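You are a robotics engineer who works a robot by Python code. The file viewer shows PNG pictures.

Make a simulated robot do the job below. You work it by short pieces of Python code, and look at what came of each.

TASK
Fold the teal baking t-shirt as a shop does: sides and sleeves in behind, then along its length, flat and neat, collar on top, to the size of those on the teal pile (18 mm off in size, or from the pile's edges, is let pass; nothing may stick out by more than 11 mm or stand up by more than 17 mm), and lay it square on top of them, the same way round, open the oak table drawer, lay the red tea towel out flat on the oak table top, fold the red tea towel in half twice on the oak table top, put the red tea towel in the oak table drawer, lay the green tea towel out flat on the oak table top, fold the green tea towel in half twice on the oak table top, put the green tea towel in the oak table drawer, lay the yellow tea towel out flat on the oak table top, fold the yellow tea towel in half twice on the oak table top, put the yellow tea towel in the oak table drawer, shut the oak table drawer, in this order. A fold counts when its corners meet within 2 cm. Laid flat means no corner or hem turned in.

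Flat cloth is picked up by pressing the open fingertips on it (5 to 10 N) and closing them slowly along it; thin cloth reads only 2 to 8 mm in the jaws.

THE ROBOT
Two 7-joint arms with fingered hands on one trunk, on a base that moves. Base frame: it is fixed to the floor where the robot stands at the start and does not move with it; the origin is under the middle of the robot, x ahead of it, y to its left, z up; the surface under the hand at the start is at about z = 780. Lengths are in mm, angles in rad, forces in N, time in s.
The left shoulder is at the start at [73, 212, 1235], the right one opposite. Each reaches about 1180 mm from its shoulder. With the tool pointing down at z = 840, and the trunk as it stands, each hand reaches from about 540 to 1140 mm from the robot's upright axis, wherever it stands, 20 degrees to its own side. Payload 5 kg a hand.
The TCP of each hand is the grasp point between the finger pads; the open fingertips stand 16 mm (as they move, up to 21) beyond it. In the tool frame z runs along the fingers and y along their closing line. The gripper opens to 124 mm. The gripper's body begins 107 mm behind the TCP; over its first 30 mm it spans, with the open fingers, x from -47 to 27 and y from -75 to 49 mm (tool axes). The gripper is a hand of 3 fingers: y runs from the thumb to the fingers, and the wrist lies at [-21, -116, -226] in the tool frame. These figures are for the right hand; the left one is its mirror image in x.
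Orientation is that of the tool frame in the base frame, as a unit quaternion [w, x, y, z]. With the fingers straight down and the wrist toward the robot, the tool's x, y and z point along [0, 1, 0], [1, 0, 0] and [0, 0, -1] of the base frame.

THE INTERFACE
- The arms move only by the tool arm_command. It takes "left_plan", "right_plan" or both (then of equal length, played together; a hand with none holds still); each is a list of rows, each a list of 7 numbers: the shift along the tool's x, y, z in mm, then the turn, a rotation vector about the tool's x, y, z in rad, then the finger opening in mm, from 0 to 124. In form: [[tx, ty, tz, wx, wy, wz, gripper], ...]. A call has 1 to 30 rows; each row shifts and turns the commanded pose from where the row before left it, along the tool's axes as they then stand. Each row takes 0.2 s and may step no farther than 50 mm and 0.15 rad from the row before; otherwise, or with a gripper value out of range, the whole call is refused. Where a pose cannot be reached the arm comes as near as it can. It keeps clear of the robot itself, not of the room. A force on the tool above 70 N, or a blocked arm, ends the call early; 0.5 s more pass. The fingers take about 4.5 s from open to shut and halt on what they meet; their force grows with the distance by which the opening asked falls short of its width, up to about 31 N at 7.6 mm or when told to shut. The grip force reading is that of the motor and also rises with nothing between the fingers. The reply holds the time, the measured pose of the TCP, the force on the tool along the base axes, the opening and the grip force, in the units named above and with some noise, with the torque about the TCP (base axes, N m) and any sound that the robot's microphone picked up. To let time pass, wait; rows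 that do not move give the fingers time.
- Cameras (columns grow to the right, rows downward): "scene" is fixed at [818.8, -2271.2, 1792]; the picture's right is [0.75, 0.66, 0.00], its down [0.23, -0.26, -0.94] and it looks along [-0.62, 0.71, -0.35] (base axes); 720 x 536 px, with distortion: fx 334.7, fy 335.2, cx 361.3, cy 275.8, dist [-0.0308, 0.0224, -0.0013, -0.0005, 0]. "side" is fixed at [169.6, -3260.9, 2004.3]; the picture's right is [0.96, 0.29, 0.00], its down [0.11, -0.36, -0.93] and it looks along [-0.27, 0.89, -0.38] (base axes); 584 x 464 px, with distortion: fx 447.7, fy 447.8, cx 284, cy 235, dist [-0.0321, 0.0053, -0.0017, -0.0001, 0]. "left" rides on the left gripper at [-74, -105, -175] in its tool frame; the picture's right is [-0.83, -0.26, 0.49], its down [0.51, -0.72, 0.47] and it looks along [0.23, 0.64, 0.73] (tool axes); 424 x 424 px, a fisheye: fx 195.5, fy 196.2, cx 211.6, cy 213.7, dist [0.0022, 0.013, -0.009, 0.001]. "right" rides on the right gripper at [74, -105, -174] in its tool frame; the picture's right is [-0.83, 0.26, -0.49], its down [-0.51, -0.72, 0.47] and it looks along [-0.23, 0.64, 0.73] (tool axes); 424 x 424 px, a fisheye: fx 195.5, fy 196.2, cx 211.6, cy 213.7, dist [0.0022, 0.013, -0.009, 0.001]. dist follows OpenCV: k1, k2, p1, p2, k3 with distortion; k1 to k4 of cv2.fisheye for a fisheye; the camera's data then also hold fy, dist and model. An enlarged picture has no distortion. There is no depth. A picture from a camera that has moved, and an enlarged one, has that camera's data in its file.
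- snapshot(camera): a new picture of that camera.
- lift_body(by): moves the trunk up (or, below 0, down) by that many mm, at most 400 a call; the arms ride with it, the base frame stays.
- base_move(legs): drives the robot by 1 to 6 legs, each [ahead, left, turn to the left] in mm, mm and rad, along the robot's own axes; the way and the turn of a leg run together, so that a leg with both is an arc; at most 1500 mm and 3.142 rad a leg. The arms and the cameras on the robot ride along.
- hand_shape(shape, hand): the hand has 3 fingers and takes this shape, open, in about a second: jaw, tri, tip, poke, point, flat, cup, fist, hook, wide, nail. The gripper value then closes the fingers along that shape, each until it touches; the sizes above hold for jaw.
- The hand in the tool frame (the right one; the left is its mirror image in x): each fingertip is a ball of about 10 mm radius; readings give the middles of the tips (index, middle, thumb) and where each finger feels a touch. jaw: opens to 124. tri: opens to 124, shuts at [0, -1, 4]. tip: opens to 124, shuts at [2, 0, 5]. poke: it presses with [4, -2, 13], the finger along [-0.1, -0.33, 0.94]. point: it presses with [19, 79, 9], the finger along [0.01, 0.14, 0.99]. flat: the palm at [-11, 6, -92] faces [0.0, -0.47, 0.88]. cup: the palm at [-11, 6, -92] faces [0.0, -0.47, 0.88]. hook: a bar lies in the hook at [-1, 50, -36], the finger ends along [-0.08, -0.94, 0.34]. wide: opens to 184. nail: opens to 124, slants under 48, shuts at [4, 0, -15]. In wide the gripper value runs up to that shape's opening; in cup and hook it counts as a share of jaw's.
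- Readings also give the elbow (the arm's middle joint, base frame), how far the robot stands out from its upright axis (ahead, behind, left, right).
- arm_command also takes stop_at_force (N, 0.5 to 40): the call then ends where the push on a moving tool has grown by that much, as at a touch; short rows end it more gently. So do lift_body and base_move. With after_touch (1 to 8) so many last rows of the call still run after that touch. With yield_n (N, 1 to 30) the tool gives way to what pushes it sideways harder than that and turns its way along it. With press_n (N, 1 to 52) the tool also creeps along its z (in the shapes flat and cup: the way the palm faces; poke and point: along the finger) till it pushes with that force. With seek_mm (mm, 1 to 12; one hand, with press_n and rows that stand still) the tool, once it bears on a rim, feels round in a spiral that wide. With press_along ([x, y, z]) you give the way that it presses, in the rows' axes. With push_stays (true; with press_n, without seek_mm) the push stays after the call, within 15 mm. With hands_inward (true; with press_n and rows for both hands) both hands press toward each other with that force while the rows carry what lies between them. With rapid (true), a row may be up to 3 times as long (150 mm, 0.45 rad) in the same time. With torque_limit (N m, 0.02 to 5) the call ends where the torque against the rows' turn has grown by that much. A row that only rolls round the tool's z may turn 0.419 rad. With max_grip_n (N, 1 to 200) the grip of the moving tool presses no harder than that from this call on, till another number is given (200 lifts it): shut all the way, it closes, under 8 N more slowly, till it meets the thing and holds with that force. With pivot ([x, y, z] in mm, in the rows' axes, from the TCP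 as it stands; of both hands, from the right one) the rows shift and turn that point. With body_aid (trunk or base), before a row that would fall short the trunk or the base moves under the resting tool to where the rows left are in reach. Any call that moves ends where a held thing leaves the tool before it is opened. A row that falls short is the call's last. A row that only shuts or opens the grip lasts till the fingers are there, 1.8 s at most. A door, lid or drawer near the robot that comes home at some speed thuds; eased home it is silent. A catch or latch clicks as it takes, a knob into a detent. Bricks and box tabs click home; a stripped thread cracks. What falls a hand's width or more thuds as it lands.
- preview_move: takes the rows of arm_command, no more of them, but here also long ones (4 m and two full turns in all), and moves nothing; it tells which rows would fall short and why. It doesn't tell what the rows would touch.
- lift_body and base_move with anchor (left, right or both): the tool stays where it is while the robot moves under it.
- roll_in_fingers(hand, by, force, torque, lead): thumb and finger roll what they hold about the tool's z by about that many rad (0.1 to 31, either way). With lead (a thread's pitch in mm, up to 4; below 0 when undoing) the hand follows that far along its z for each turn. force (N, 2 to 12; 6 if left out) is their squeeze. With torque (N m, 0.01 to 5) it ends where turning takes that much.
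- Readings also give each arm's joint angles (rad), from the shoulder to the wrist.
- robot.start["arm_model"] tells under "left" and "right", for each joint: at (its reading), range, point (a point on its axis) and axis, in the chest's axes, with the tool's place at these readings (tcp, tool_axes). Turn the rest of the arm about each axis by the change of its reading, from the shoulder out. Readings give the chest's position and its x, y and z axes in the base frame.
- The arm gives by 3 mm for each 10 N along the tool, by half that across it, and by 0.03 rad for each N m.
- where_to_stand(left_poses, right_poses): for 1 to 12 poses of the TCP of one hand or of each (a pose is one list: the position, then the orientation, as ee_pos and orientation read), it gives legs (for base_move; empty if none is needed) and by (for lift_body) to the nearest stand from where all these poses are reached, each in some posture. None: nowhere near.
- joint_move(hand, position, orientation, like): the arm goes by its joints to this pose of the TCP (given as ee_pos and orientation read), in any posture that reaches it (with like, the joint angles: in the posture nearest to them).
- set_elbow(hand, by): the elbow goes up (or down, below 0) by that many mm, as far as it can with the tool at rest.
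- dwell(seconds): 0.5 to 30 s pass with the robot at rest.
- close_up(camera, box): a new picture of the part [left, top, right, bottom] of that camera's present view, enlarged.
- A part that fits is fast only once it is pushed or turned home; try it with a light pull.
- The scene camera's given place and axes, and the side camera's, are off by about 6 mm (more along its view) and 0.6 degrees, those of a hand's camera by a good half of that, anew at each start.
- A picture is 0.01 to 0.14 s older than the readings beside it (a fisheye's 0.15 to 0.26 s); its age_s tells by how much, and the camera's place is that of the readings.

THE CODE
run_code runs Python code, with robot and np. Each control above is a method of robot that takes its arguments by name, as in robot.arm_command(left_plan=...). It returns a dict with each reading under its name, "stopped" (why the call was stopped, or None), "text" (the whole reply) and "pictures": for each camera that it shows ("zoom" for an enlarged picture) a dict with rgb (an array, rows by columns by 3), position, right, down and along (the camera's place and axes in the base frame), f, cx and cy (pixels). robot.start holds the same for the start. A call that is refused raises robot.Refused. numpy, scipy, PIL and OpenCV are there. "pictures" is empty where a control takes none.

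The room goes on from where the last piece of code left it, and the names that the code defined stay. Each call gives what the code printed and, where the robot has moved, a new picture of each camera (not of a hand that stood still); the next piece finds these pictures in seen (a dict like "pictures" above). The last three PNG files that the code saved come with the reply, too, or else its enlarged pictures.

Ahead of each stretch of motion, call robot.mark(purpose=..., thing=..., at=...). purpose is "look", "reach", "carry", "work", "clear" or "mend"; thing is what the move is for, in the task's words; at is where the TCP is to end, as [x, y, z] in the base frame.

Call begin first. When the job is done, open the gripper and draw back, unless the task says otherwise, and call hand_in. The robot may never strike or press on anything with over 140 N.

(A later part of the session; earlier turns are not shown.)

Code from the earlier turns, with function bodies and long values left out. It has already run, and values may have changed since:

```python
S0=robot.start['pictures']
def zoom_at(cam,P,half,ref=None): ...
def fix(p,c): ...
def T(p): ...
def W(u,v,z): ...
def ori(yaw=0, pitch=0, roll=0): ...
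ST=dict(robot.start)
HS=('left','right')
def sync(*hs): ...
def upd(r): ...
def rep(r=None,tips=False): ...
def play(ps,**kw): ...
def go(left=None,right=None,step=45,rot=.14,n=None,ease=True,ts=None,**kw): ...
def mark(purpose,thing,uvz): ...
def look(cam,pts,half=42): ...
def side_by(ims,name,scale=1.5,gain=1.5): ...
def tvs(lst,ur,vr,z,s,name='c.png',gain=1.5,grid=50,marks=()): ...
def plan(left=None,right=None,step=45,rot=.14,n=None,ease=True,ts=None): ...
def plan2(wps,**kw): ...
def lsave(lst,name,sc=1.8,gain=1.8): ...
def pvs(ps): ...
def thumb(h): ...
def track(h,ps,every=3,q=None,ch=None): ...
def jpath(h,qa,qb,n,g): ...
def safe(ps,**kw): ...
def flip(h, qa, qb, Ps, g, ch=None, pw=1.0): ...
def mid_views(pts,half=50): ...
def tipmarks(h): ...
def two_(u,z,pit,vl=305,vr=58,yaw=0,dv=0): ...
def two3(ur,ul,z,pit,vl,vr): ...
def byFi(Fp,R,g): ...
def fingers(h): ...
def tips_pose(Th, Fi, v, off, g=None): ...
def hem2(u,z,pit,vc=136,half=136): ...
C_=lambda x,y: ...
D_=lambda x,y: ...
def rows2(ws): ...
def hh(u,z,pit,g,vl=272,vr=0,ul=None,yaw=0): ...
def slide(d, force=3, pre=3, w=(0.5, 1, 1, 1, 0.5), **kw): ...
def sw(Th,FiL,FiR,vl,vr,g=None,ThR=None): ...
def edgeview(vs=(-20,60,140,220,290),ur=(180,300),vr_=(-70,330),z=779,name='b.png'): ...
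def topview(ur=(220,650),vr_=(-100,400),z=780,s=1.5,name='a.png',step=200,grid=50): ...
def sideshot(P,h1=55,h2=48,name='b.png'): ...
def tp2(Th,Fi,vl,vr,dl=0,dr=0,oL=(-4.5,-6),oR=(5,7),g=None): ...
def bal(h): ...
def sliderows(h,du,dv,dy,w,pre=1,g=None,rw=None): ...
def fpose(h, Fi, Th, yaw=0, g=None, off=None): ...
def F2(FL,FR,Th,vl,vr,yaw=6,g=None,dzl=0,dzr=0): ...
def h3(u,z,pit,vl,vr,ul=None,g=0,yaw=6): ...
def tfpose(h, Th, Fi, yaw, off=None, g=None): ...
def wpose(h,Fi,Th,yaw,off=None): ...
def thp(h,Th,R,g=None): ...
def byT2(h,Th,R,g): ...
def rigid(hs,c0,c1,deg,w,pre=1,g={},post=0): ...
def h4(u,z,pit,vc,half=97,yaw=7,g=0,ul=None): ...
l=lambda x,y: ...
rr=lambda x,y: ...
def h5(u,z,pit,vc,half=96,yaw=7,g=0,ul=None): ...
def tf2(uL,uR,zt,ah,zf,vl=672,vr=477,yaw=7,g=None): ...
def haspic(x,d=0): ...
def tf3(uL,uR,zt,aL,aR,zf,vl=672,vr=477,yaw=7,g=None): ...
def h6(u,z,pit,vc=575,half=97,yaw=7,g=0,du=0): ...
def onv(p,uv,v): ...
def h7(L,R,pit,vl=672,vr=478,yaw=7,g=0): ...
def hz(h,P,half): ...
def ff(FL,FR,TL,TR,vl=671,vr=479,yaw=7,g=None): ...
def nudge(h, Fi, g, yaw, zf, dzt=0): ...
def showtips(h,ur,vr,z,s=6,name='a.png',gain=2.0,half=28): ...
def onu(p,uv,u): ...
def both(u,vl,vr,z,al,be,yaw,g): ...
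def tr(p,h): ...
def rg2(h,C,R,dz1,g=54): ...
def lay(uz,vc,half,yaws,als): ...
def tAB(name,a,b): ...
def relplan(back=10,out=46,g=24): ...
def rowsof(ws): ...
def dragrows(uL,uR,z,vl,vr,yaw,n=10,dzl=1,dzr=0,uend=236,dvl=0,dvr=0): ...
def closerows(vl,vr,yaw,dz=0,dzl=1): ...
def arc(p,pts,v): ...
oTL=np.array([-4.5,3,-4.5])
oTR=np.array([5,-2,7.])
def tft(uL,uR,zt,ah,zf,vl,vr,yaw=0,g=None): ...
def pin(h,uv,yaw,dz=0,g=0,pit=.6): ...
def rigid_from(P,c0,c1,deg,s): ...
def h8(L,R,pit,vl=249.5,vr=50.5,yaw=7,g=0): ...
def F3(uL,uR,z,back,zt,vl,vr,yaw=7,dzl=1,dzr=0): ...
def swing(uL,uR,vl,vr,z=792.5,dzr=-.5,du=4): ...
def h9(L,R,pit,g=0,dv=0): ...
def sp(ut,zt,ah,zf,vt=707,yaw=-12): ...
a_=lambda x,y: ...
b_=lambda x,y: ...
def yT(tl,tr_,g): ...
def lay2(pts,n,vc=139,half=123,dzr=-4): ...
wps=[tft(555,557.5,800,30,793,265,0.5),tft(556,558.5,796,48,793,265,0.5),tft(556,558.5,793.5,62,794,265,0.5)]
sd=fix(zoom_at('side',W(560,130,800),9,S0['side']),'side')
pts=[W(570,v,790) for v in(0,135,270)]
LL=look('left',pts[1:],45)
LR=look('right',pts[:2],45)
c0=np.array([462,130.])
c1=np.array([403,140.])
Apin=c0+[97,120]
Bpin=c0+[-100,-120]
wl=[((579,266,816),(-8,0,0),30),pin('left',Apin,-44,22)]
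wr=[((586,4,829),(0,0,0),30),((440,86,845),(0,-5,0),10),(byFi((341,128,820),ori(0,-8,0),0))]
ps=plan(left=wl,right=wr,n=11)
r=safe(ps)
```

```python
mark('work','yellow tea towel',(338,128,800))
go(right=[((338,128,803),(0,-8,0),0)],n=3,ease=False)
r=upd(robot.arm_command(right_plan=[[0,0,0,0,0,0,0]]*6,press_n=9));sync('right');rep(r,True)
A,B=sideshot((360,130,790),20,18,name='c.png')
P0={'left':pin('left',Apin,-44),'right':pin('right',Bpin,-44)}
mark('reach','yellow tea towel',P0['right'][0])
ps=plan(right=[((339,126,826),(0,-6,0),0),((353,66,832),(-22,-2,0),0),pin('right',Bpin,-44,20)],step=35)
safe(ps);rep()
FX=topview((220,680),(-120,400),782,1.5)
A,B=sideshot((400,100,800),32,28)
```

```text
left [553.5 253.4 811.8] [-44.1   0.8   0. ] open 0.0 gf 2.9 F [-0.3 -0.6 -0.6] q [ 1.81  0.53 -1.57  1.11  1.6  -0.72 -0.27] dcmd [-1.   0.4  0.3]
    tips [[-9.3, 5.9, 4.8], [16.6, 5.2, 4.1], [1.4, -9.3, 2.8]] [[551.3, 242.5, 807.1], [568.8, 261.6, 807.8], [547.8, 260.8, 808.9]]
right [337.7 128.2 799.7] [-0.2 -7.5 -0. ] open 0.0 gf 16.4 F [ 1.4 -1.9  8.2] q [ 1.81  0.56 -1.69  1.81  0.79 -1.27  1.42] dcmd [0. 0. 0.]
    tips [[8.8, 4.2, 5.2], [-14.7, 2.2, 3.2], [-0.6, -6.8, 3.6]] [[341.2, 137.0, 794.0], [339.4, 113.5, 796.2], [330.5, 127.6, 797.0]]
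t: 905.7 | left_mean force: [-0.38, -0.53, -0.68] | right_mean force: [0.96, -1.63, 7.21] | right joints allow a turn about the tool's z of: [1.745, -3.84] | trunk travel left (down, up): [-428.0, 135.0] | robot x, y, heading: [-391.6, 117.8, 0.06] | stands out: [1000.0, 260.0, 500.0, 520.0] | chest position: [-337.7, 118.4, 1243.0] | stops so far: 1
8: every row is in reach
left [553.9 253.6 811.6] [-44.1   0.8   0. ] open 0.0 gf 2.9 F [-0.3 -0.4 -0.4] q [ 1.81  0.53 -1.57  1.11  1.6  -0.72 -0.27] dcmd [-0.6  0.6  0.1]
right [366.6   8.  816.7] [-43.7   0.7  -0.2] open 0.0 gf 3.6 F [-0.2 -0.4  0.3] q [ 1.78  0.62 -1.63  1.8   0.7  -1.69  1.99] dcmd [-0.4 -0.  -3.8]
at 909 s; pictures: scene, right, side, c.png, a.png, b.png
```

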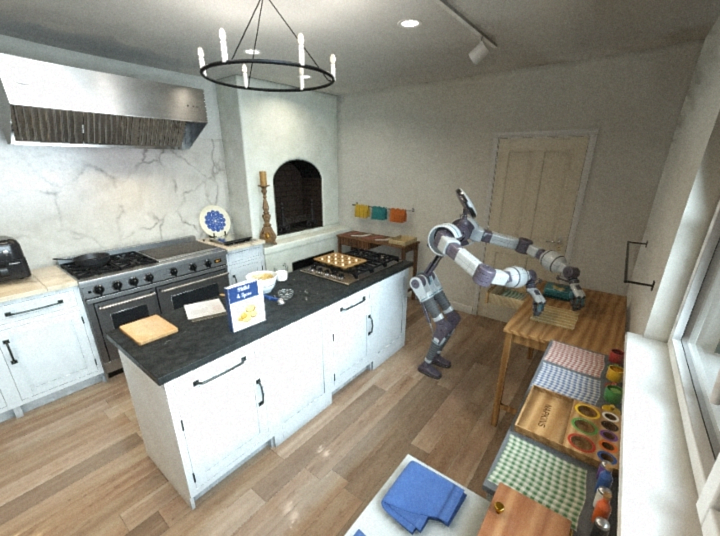

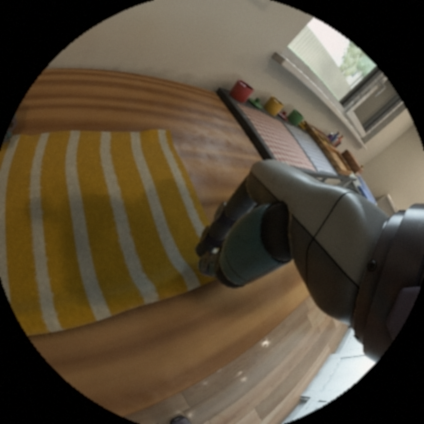

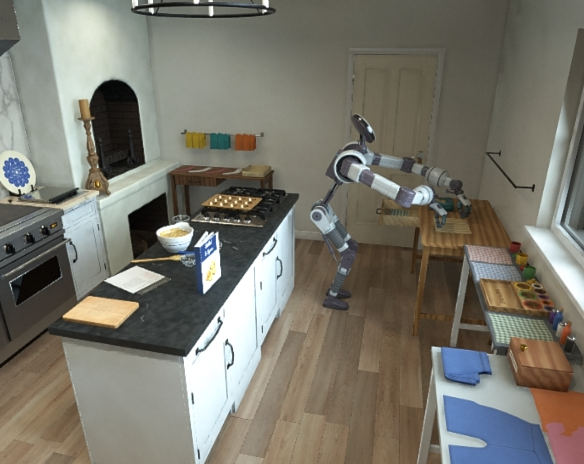

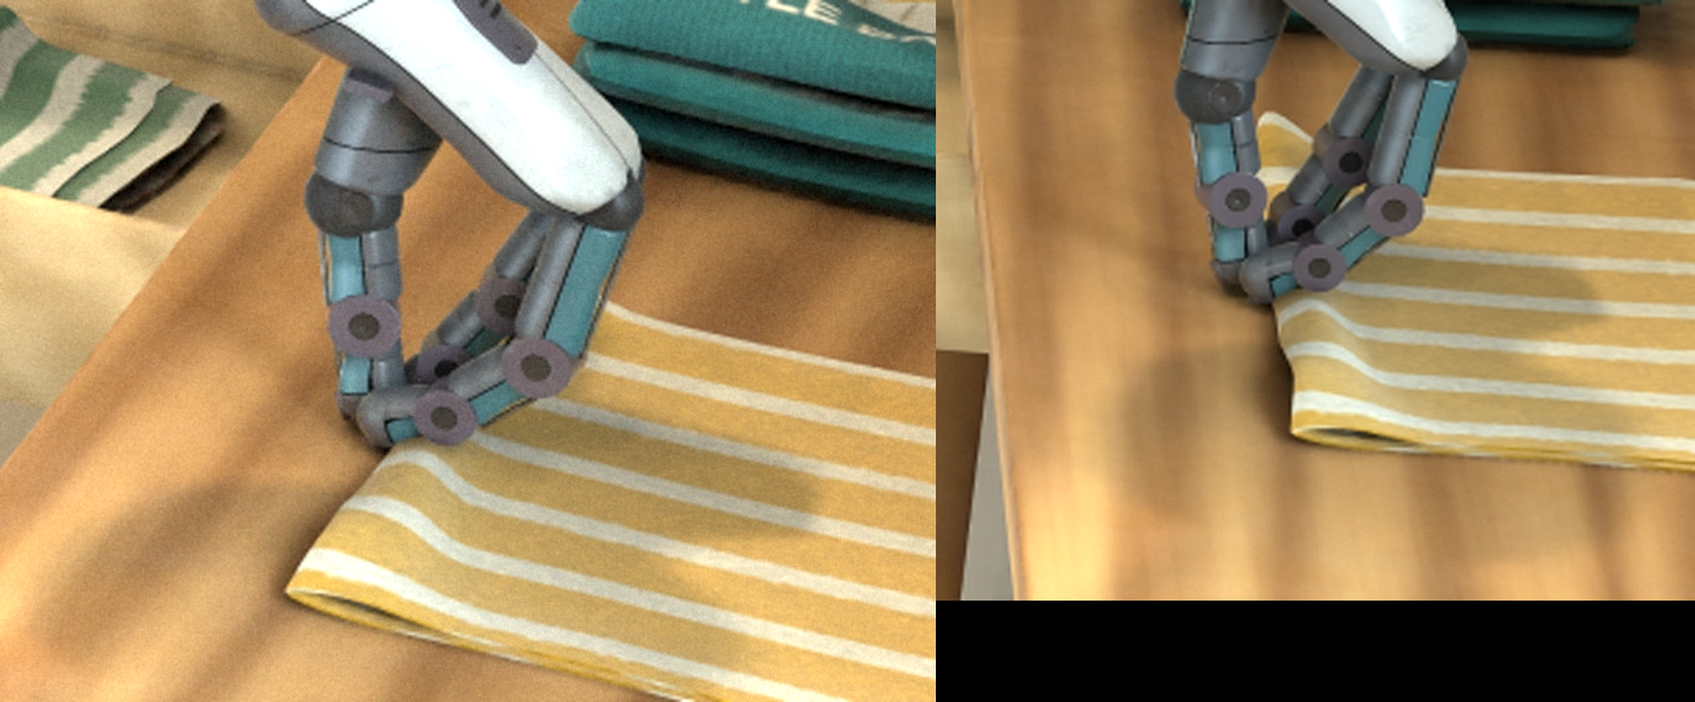

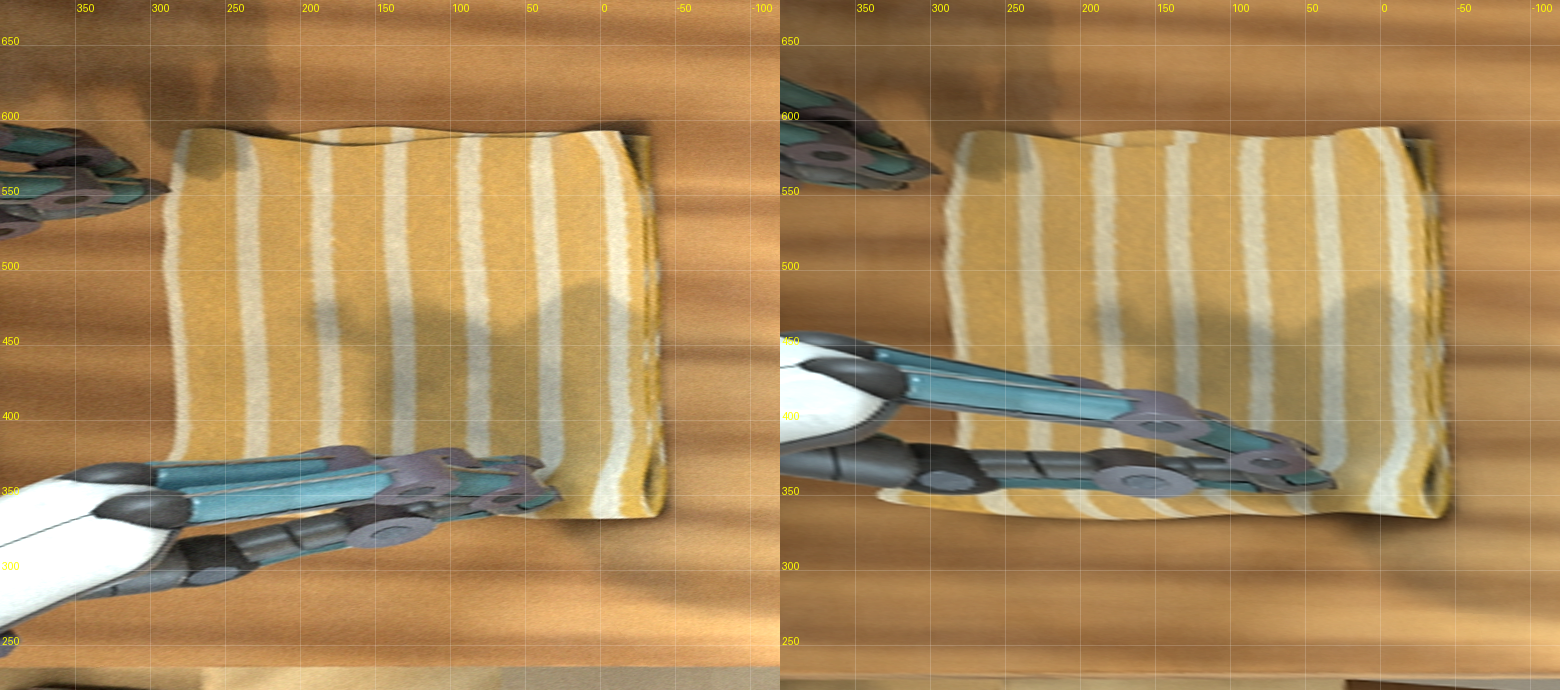

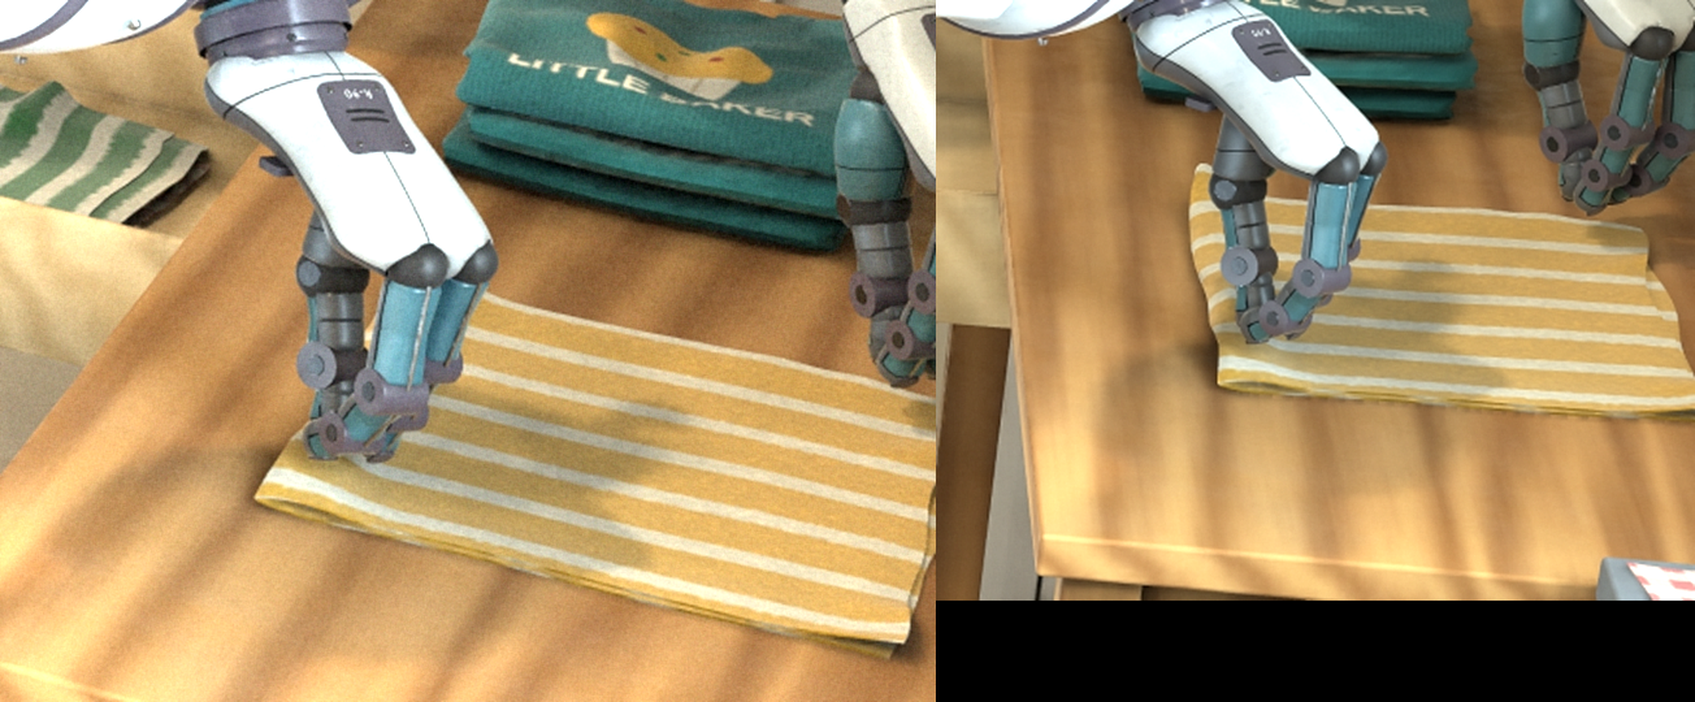

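```python
sync()
w=np.array([.4,.8]+[1]*11+[.8,.4]);s=np.cumsum(w)/w.sum()
mark('work','yellow tea towel',P0['right'][0])
r=safe(plan2([P0],n=3));rep(r)
tn=rigid_from(P0,c0,c1,87.7,np.r_[0,s]);print(pvs(tn),len(tn['left']))
ok=all(-1.5<ST[h+'_contact_force'][2]<9 for h in HS);print(ok)
if ok:
    mark('work','yellow tea towel',T(tn['right'][-1][0]))
    part={h:[tn[h][0]]*4+tn[h][1:7] for h in HS}
    r=play(part,press_n=3);rep(r)
FX=topview((220,680),(-120,400),782,1.5)
```

```text
3: every row is in reach
left [555.6 251.9 789.4] [-44.1   0.8   0. ] open 0.0 gf 2.9 F [-0.5 -0.6 -0.3] q [ 1.78  0.51 -1.56  1.07  1.6  -0.7  -0.3 ] dcmd [ 1.1 -1.1 -0.1]
right [366.6   8.5 800.8] [-44.2   0.2  -0.1] open 0.0 gf 16.1 F [ 0.1 -0.5  1.1] q [ 1.75  0.61 -1.63  1.78  0.69 -1.67  2.  ] dcmd [-0.4  0.5  0.3]
t: 910.3 | left joints allow a turn about the tool's z of: [0.873, -2.443] | right joints allow a turn about the tool's z of: [1.222, -1.571] | trunk travel left (down, up): [-428.0, 135.0] | robot x, y, heading: [-391.6, 117.8, 0.06] | stands out: [1000.0, 260.0, 490.0, 540.0] | chest position: [-337.3, 118.7, 1242.9] | stops so far: 1
16: every row is in reach 16
True
left [448.5 285.7 788.9] [-10.    1.   -0.3] open 0.0 gf 16.2 F [0.4 0.4 4.7] q [ 1.76  0.74 -1.62  1.63  0.78 -0.89  1.  ] dcmd [0. 0. 0.]
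right [427.7 -20.3 800.7] [-10.3   0.4  -0.1] open 0.0 gf 16.0 F [-0.7 -0.4  2.6] q [ 1.79  0.74 -1.65  1.72  0.67 -1.17  1.41] dcmd [0. 0. 0.]
t: 912.8 | left joints allow a turn about the tool's z of: [3.316, -2.443] | right joints allow a turn about the tool's z of: [2.094, -3.665] | trunk travel left (down, up): [-428.0, 135.0] | robot x, y, heading: [-391.7, 117.8, 0.06] | stands out: [900.0, 260.0, 590.0, 590.0] | chest position: [-338.1, 118.5, 1243.2] | stops so far: 1
at 913 s; pictures: scene, right, left, side, a.png
```

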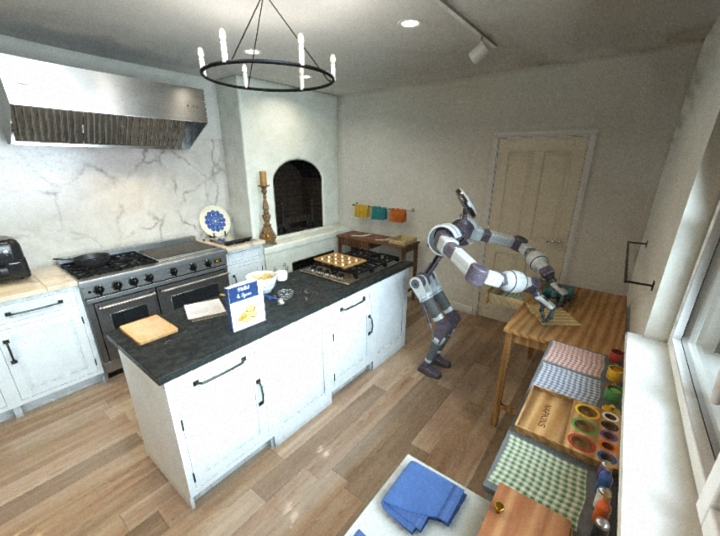

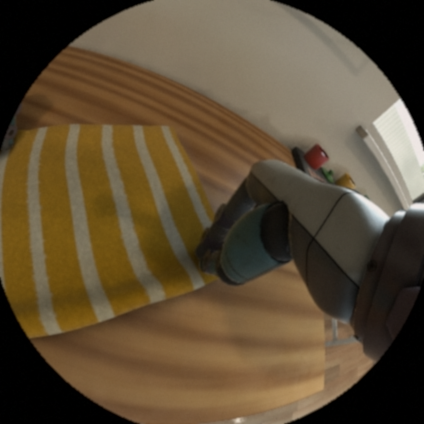

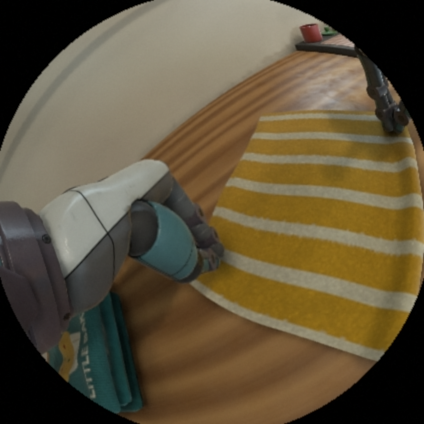

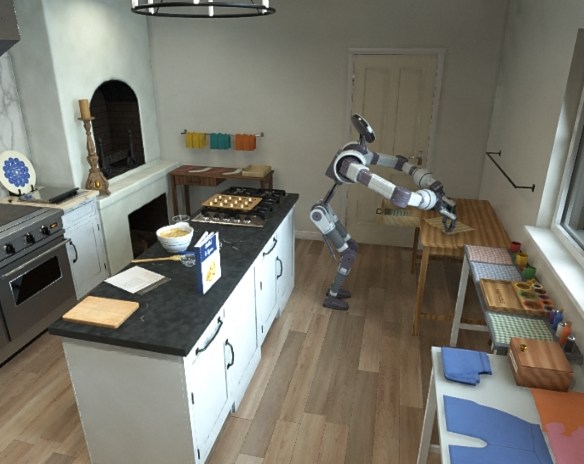

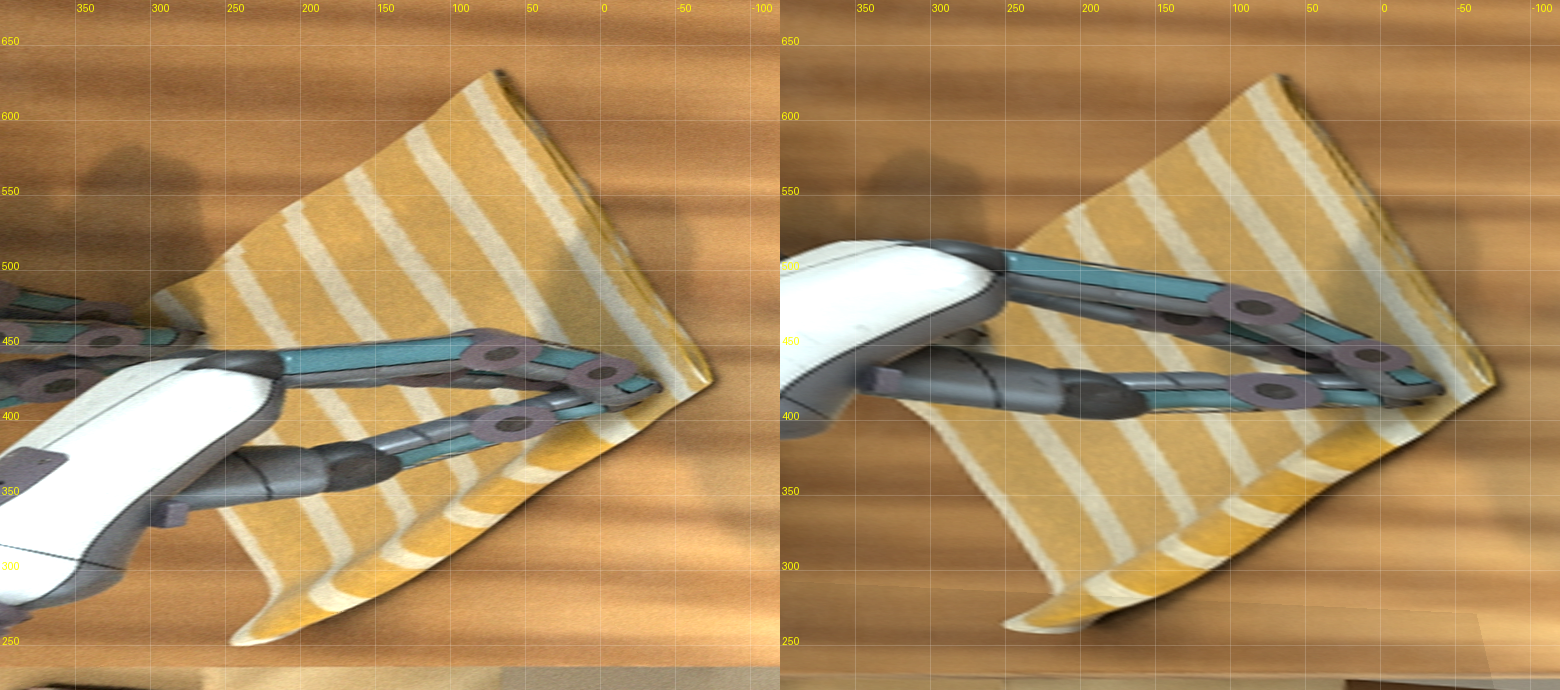

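```python
part={h:tn[h][7:] for h in HS}
r=play(part,press_n=3);rep(r)
FX=topview((200,660),(-100,400),782,1.5)
A,B=sideshot((330,130,790),32,28)
```

```text
left [284.3 238.3 790.5] [43.8  0.8 -0.1] open 0.0 gf 15.6 F [ 1.4 -0.9  3.9] q [ 1.56  0.61 -1.48  1.96  0.54 -1.87  2.02] dcmd [0. 0. 0.]
right [521.   40.5 800.6] [43.8  0.7  0.1] open 0.0 gf 16.1 F [-0.4 -1.6  3.6] q [ 1.81  0.57 -1.62  1.24  1.52 -0.68 -0.12] dcmd [0. 0. 0.]
t: 915.2 | left joints allow a turn about the tool's z of: [4.887, -0.873] | right joints allow a turn about the tool's z of: [2.793, -1.222] | trunk travel left (down, up): [-428.0, 135.0] | robot x, y, heading: [-391.7, 117.8, 0.06] | stands out: [960.0, 260.0, 530.0, 520.0] | chest position: [-338.2, 118.5, 1243.3] | stops so far: 1
at 915 s; pictures: scene, right, left, side, a.png, b.png
```

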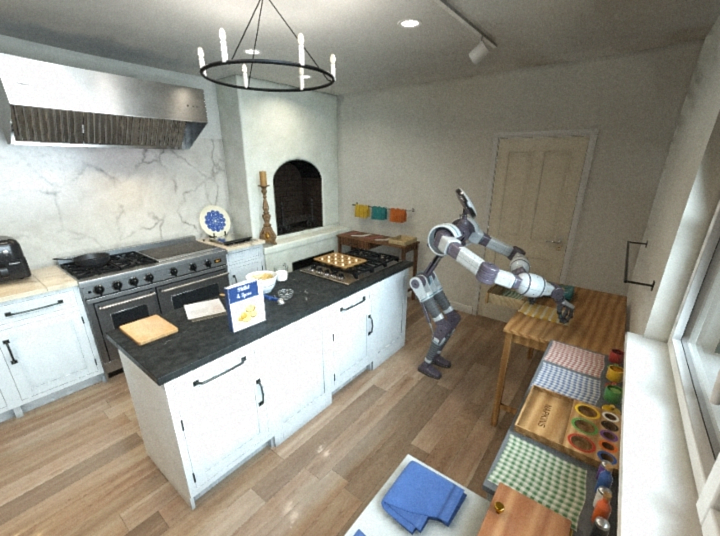

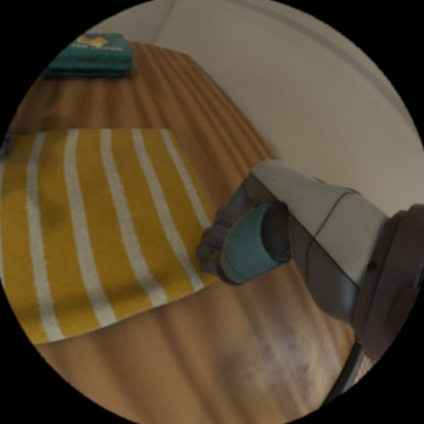

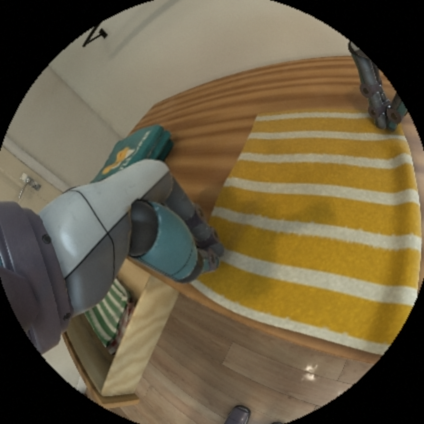

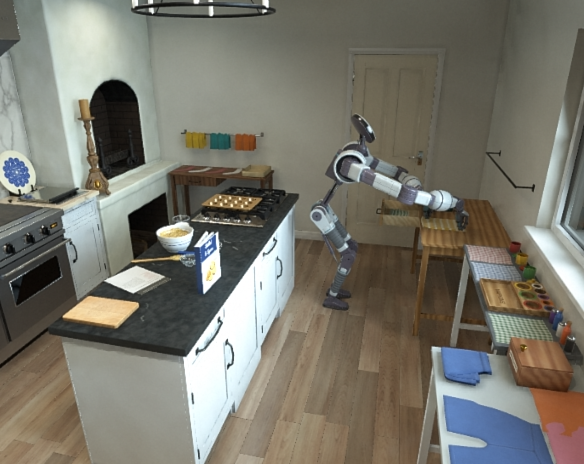

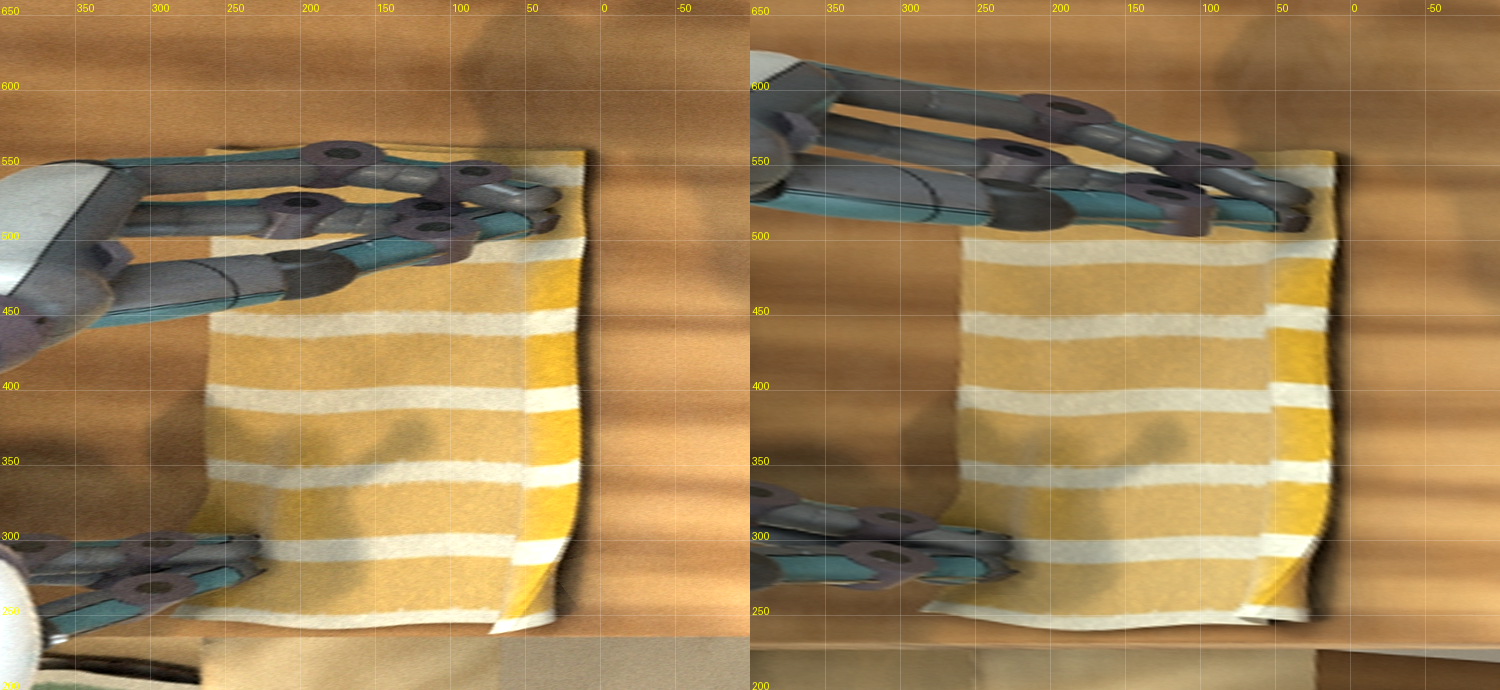

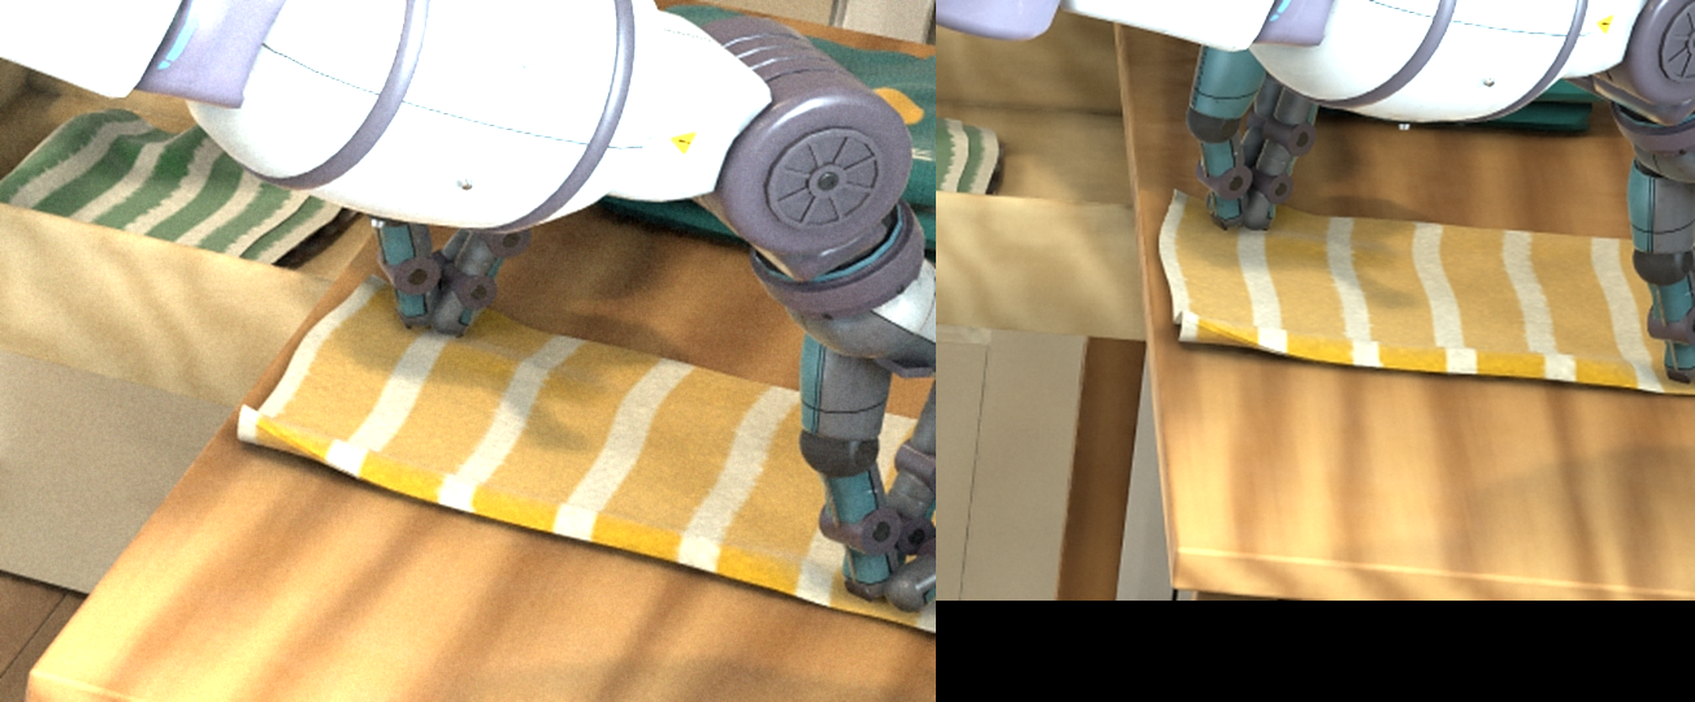

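```python
sync()
pre=F2((273,790),(271,790),(215,760),239,52,7,dzl=34,dzr=40)
mark('reach','yellow tea towel',pre['right'][0])
ps=plan(left=[((283,237,812),(41,2,0),0),((268,239,826),(16,16,0),20),pre['left']],right=[((517,40,828),(42,2,0),0),((400,45,850),(25,15,0),20),pre['right']],ts=[0,.18,.6,1],step=40)
safe(ps);rep(None,True)
FX=topview((200,600),(-60,330),782,2)
Rr=hz('right',(255,50,790),50);Lr=hz('left',(255,50,790),35)
Rl=hz('right',(260,245,785),35);Ll=hz('left',(260,245,785),55)
lsave([Rr,Lr],'b.png',1.8,1.6);lsave([Rl,Ll],'c.png',1.8,1.6)
```

```text
12: every row is in reach
left [235.9 245.5 807.5] [-7.1 26.9  0.2] open 39.8 gf 0.1 F [ 0.3 -0.5 -0.4] q [ 1.63  0.91 -1.85  2.28 -0.22 -1.28  1.73] dcmd [-1.7 -0.3 -1.7]
    tips [[-9.4, 31.1, 5.7], [16.1, 31.2, 5.6], [-0.5, -32.2, 3.9]] [[264.8, 232.5, 816.5], [268.0, 257.8, 816.7], [209.1, 248.4, 789.4]]
right [246.5  45.7 823.6] [ 7.  28.   0.3] open 41.8 gf 0.0 F [-0.  -0.6  0.2] q [ 1.31  0.91 -1.46  2.29 -0.22 -1.25  1.5 ] dcmd [ 0.4 -0.7 -0.1]
    tips [[9.2, 31.4, 5.5], [-15.4, 30.9, 4.3], [-1.5, -31.4, 2.8]] [[275.4, 58.5, 833.5], [277.5, 34.0, 834.2], [220.5, 41.0, 806.4]]
at 918 s; pictures: scene, right, left, side, a.png, b.png, c.png
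```

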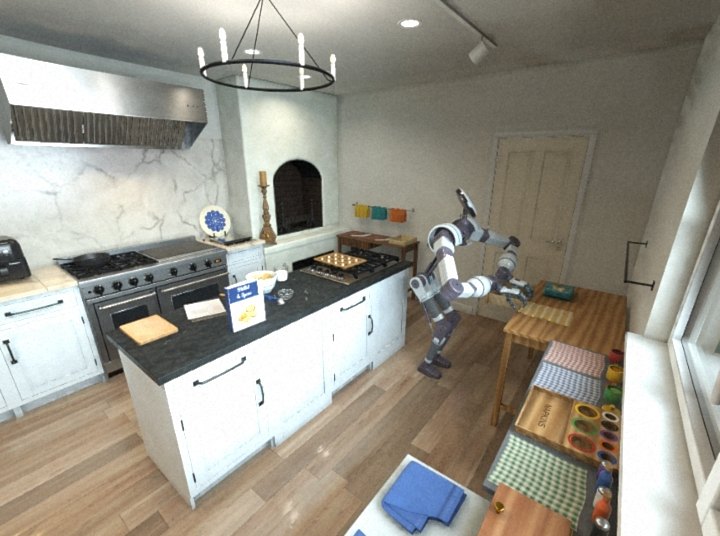

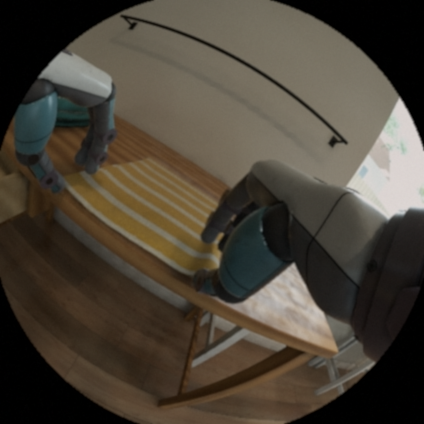

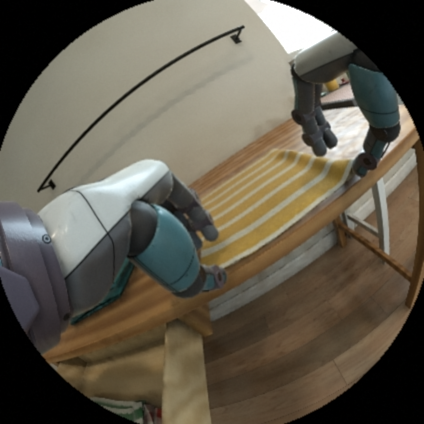

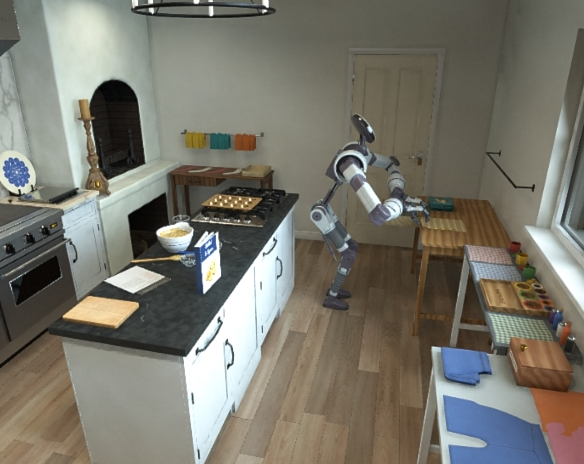

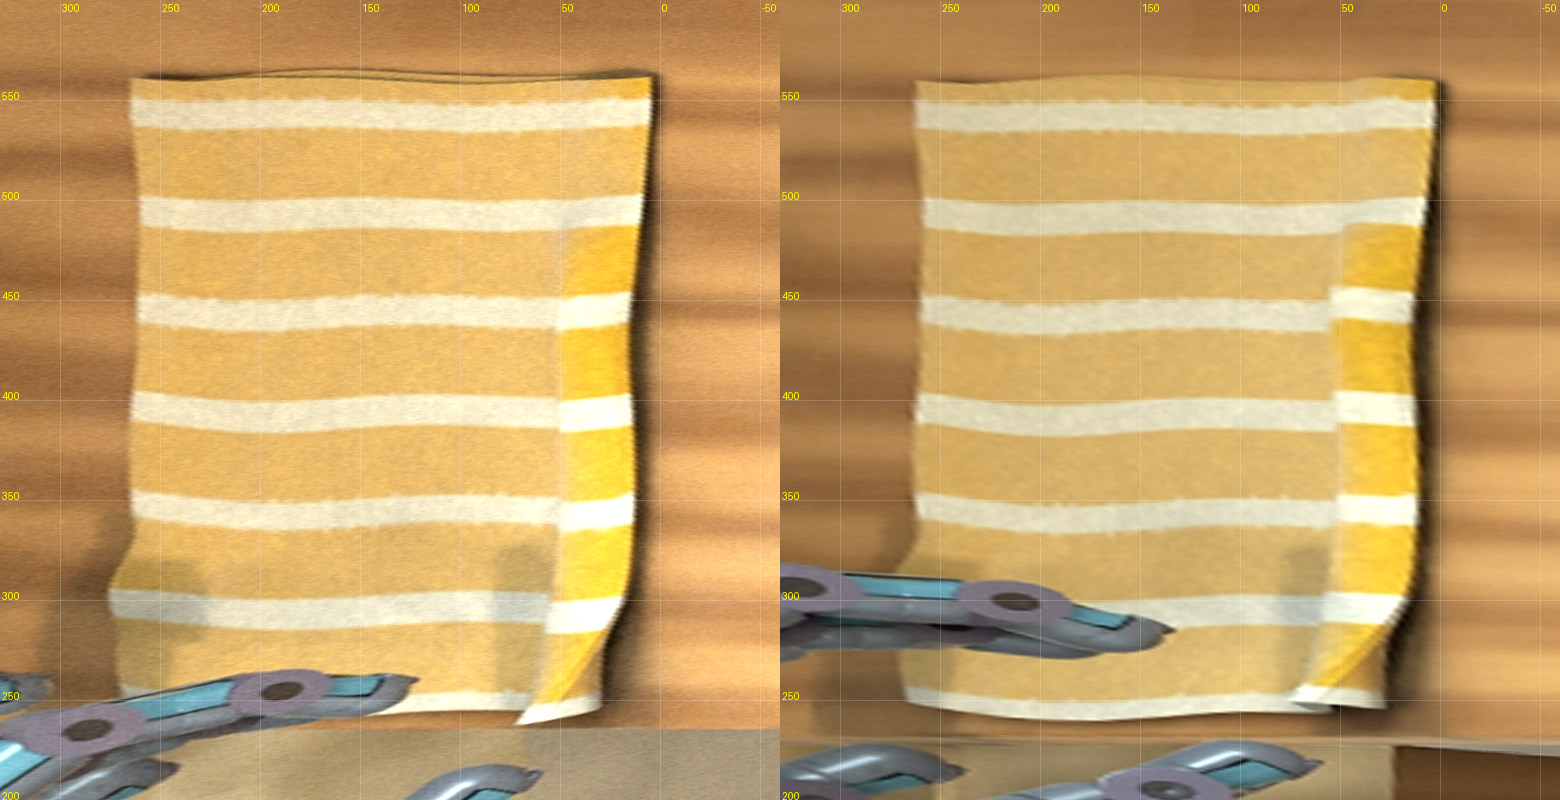

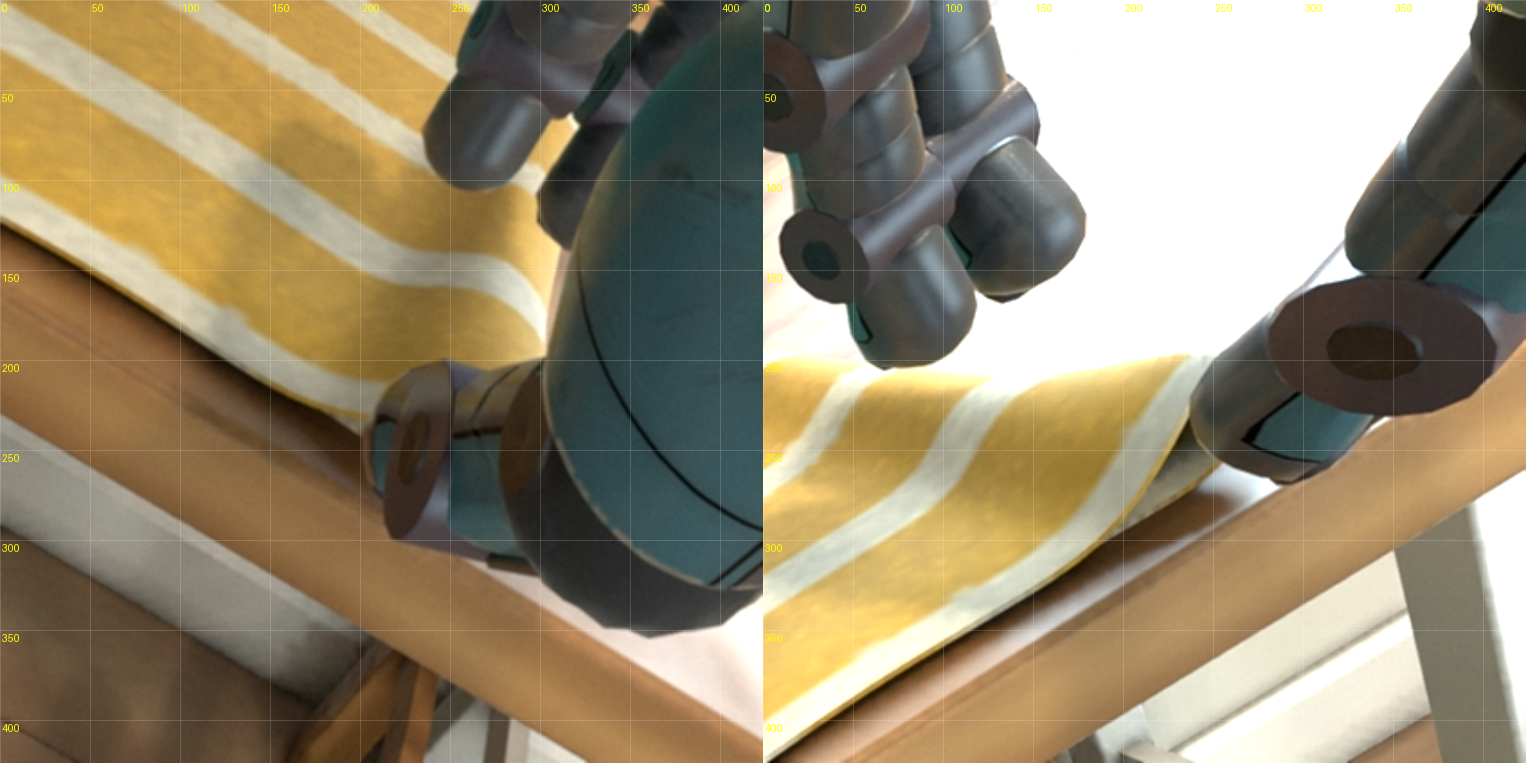

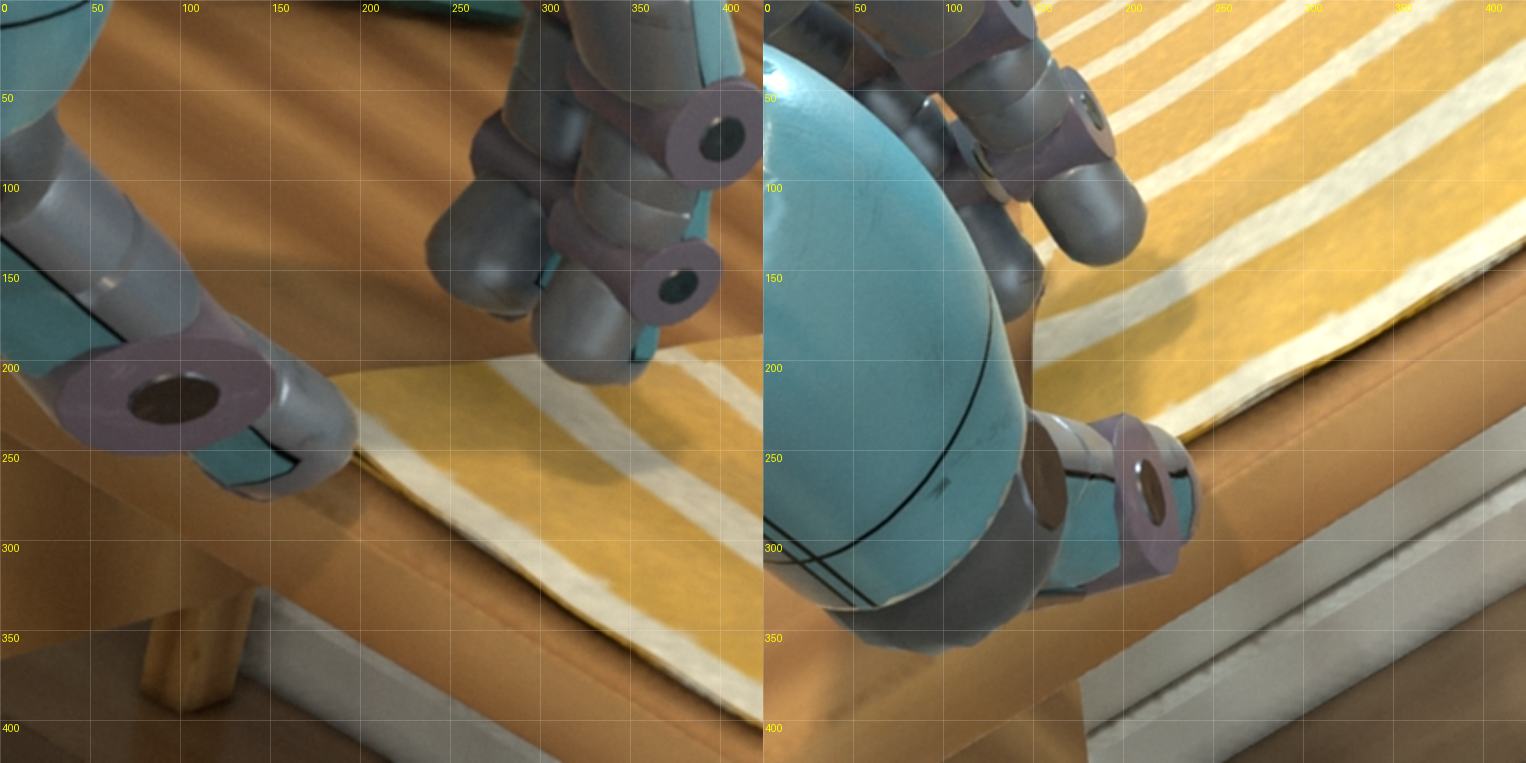

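```python
vl,vr=242,49
mid=F2((276,790),(274,790),(215,760),241,57,7,dzl=18,dzr=22)
low=F2((276,790),(274,790),(215,760),vl,vr,7,dzl=1)
mark('reach','yellow tea towel',low['right'][0])
r=safe(plan2([mid,low],n=7));rep(r,True)
Rr=hz('right',(255,50,790),50);Lr=hz('left',(255,50,790),35)
Rl=hz('right',(260,245,785),35);Ll=hz('left',(260,245,785),55)
lsave([Rr,Lr],'a.png',1.8,1.6);lsave([Rl,Ll],'b.png',1.8,1.6)
A=fix(zoom_at('scene',W(270,30,790)+np.array([10,-30,0]),20,S0['scene']),'scene');B=fix(zoom_at('side',W(270,30,790),18,S0['side']),'side')
side_by([A,B],'c.png',1.3,1.5)
```

```text
7: every row is in reach
left [237.3 248.5 775.9] [-7.2 25.9  0.3] open 48.0 gf 0.0 F [-0.4 -0.2  3.6] q [ 1.6   0.9  -1.87  2.23 -0.24 -1.25  1.75] dcmd [-1.8 -0.4 -0.4]
    tips [[-8.5, 32.6, 4.6], [16.0, 34.4, 5.0], [-0.3, -35.1, 3.6]] [[267.4, 236.2, 786.0], [272.2, 260.3, 786.5], [207.5, 252.0, 757.3]]
right [248.   42.6 784. ] [ 7.2 27.   0. ] open 47.0 gf 0.1 F [-0.5  0.1  3.7] q [ 1.28  0.9  -1.48  2.22 -0.26 -1.21  1.52] dcmd [ 0.4 -0.6  0.3]
    tips [[9.1, 31.7, 5.5], [-15.4, 33.1, 3.9], [-0.3, -34.2, 2.6]] [[277.4, 55.5, 793.5], [281.0, 31.2, 795.6], [219.0, 38.6, 766.1]]
t: 919.9 | left joints allow a turn about the tool's z of: [1.571, -1.222] | right joints allow a turn about the tool's z of: [1.745, -1.571] | trunk travel left (down, up): [-428.0, 135.0] | robot x, y, heading: [-391.7, 117.8, 0.06] | stands out: [690.0, 260.0, 650.0, 640.0] | chest position: [-337.9, 118.5, 1242.8] | stops so far: 1
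at 920 s; pictures: scene, right, left, side, a.png, b.png, c.png
```

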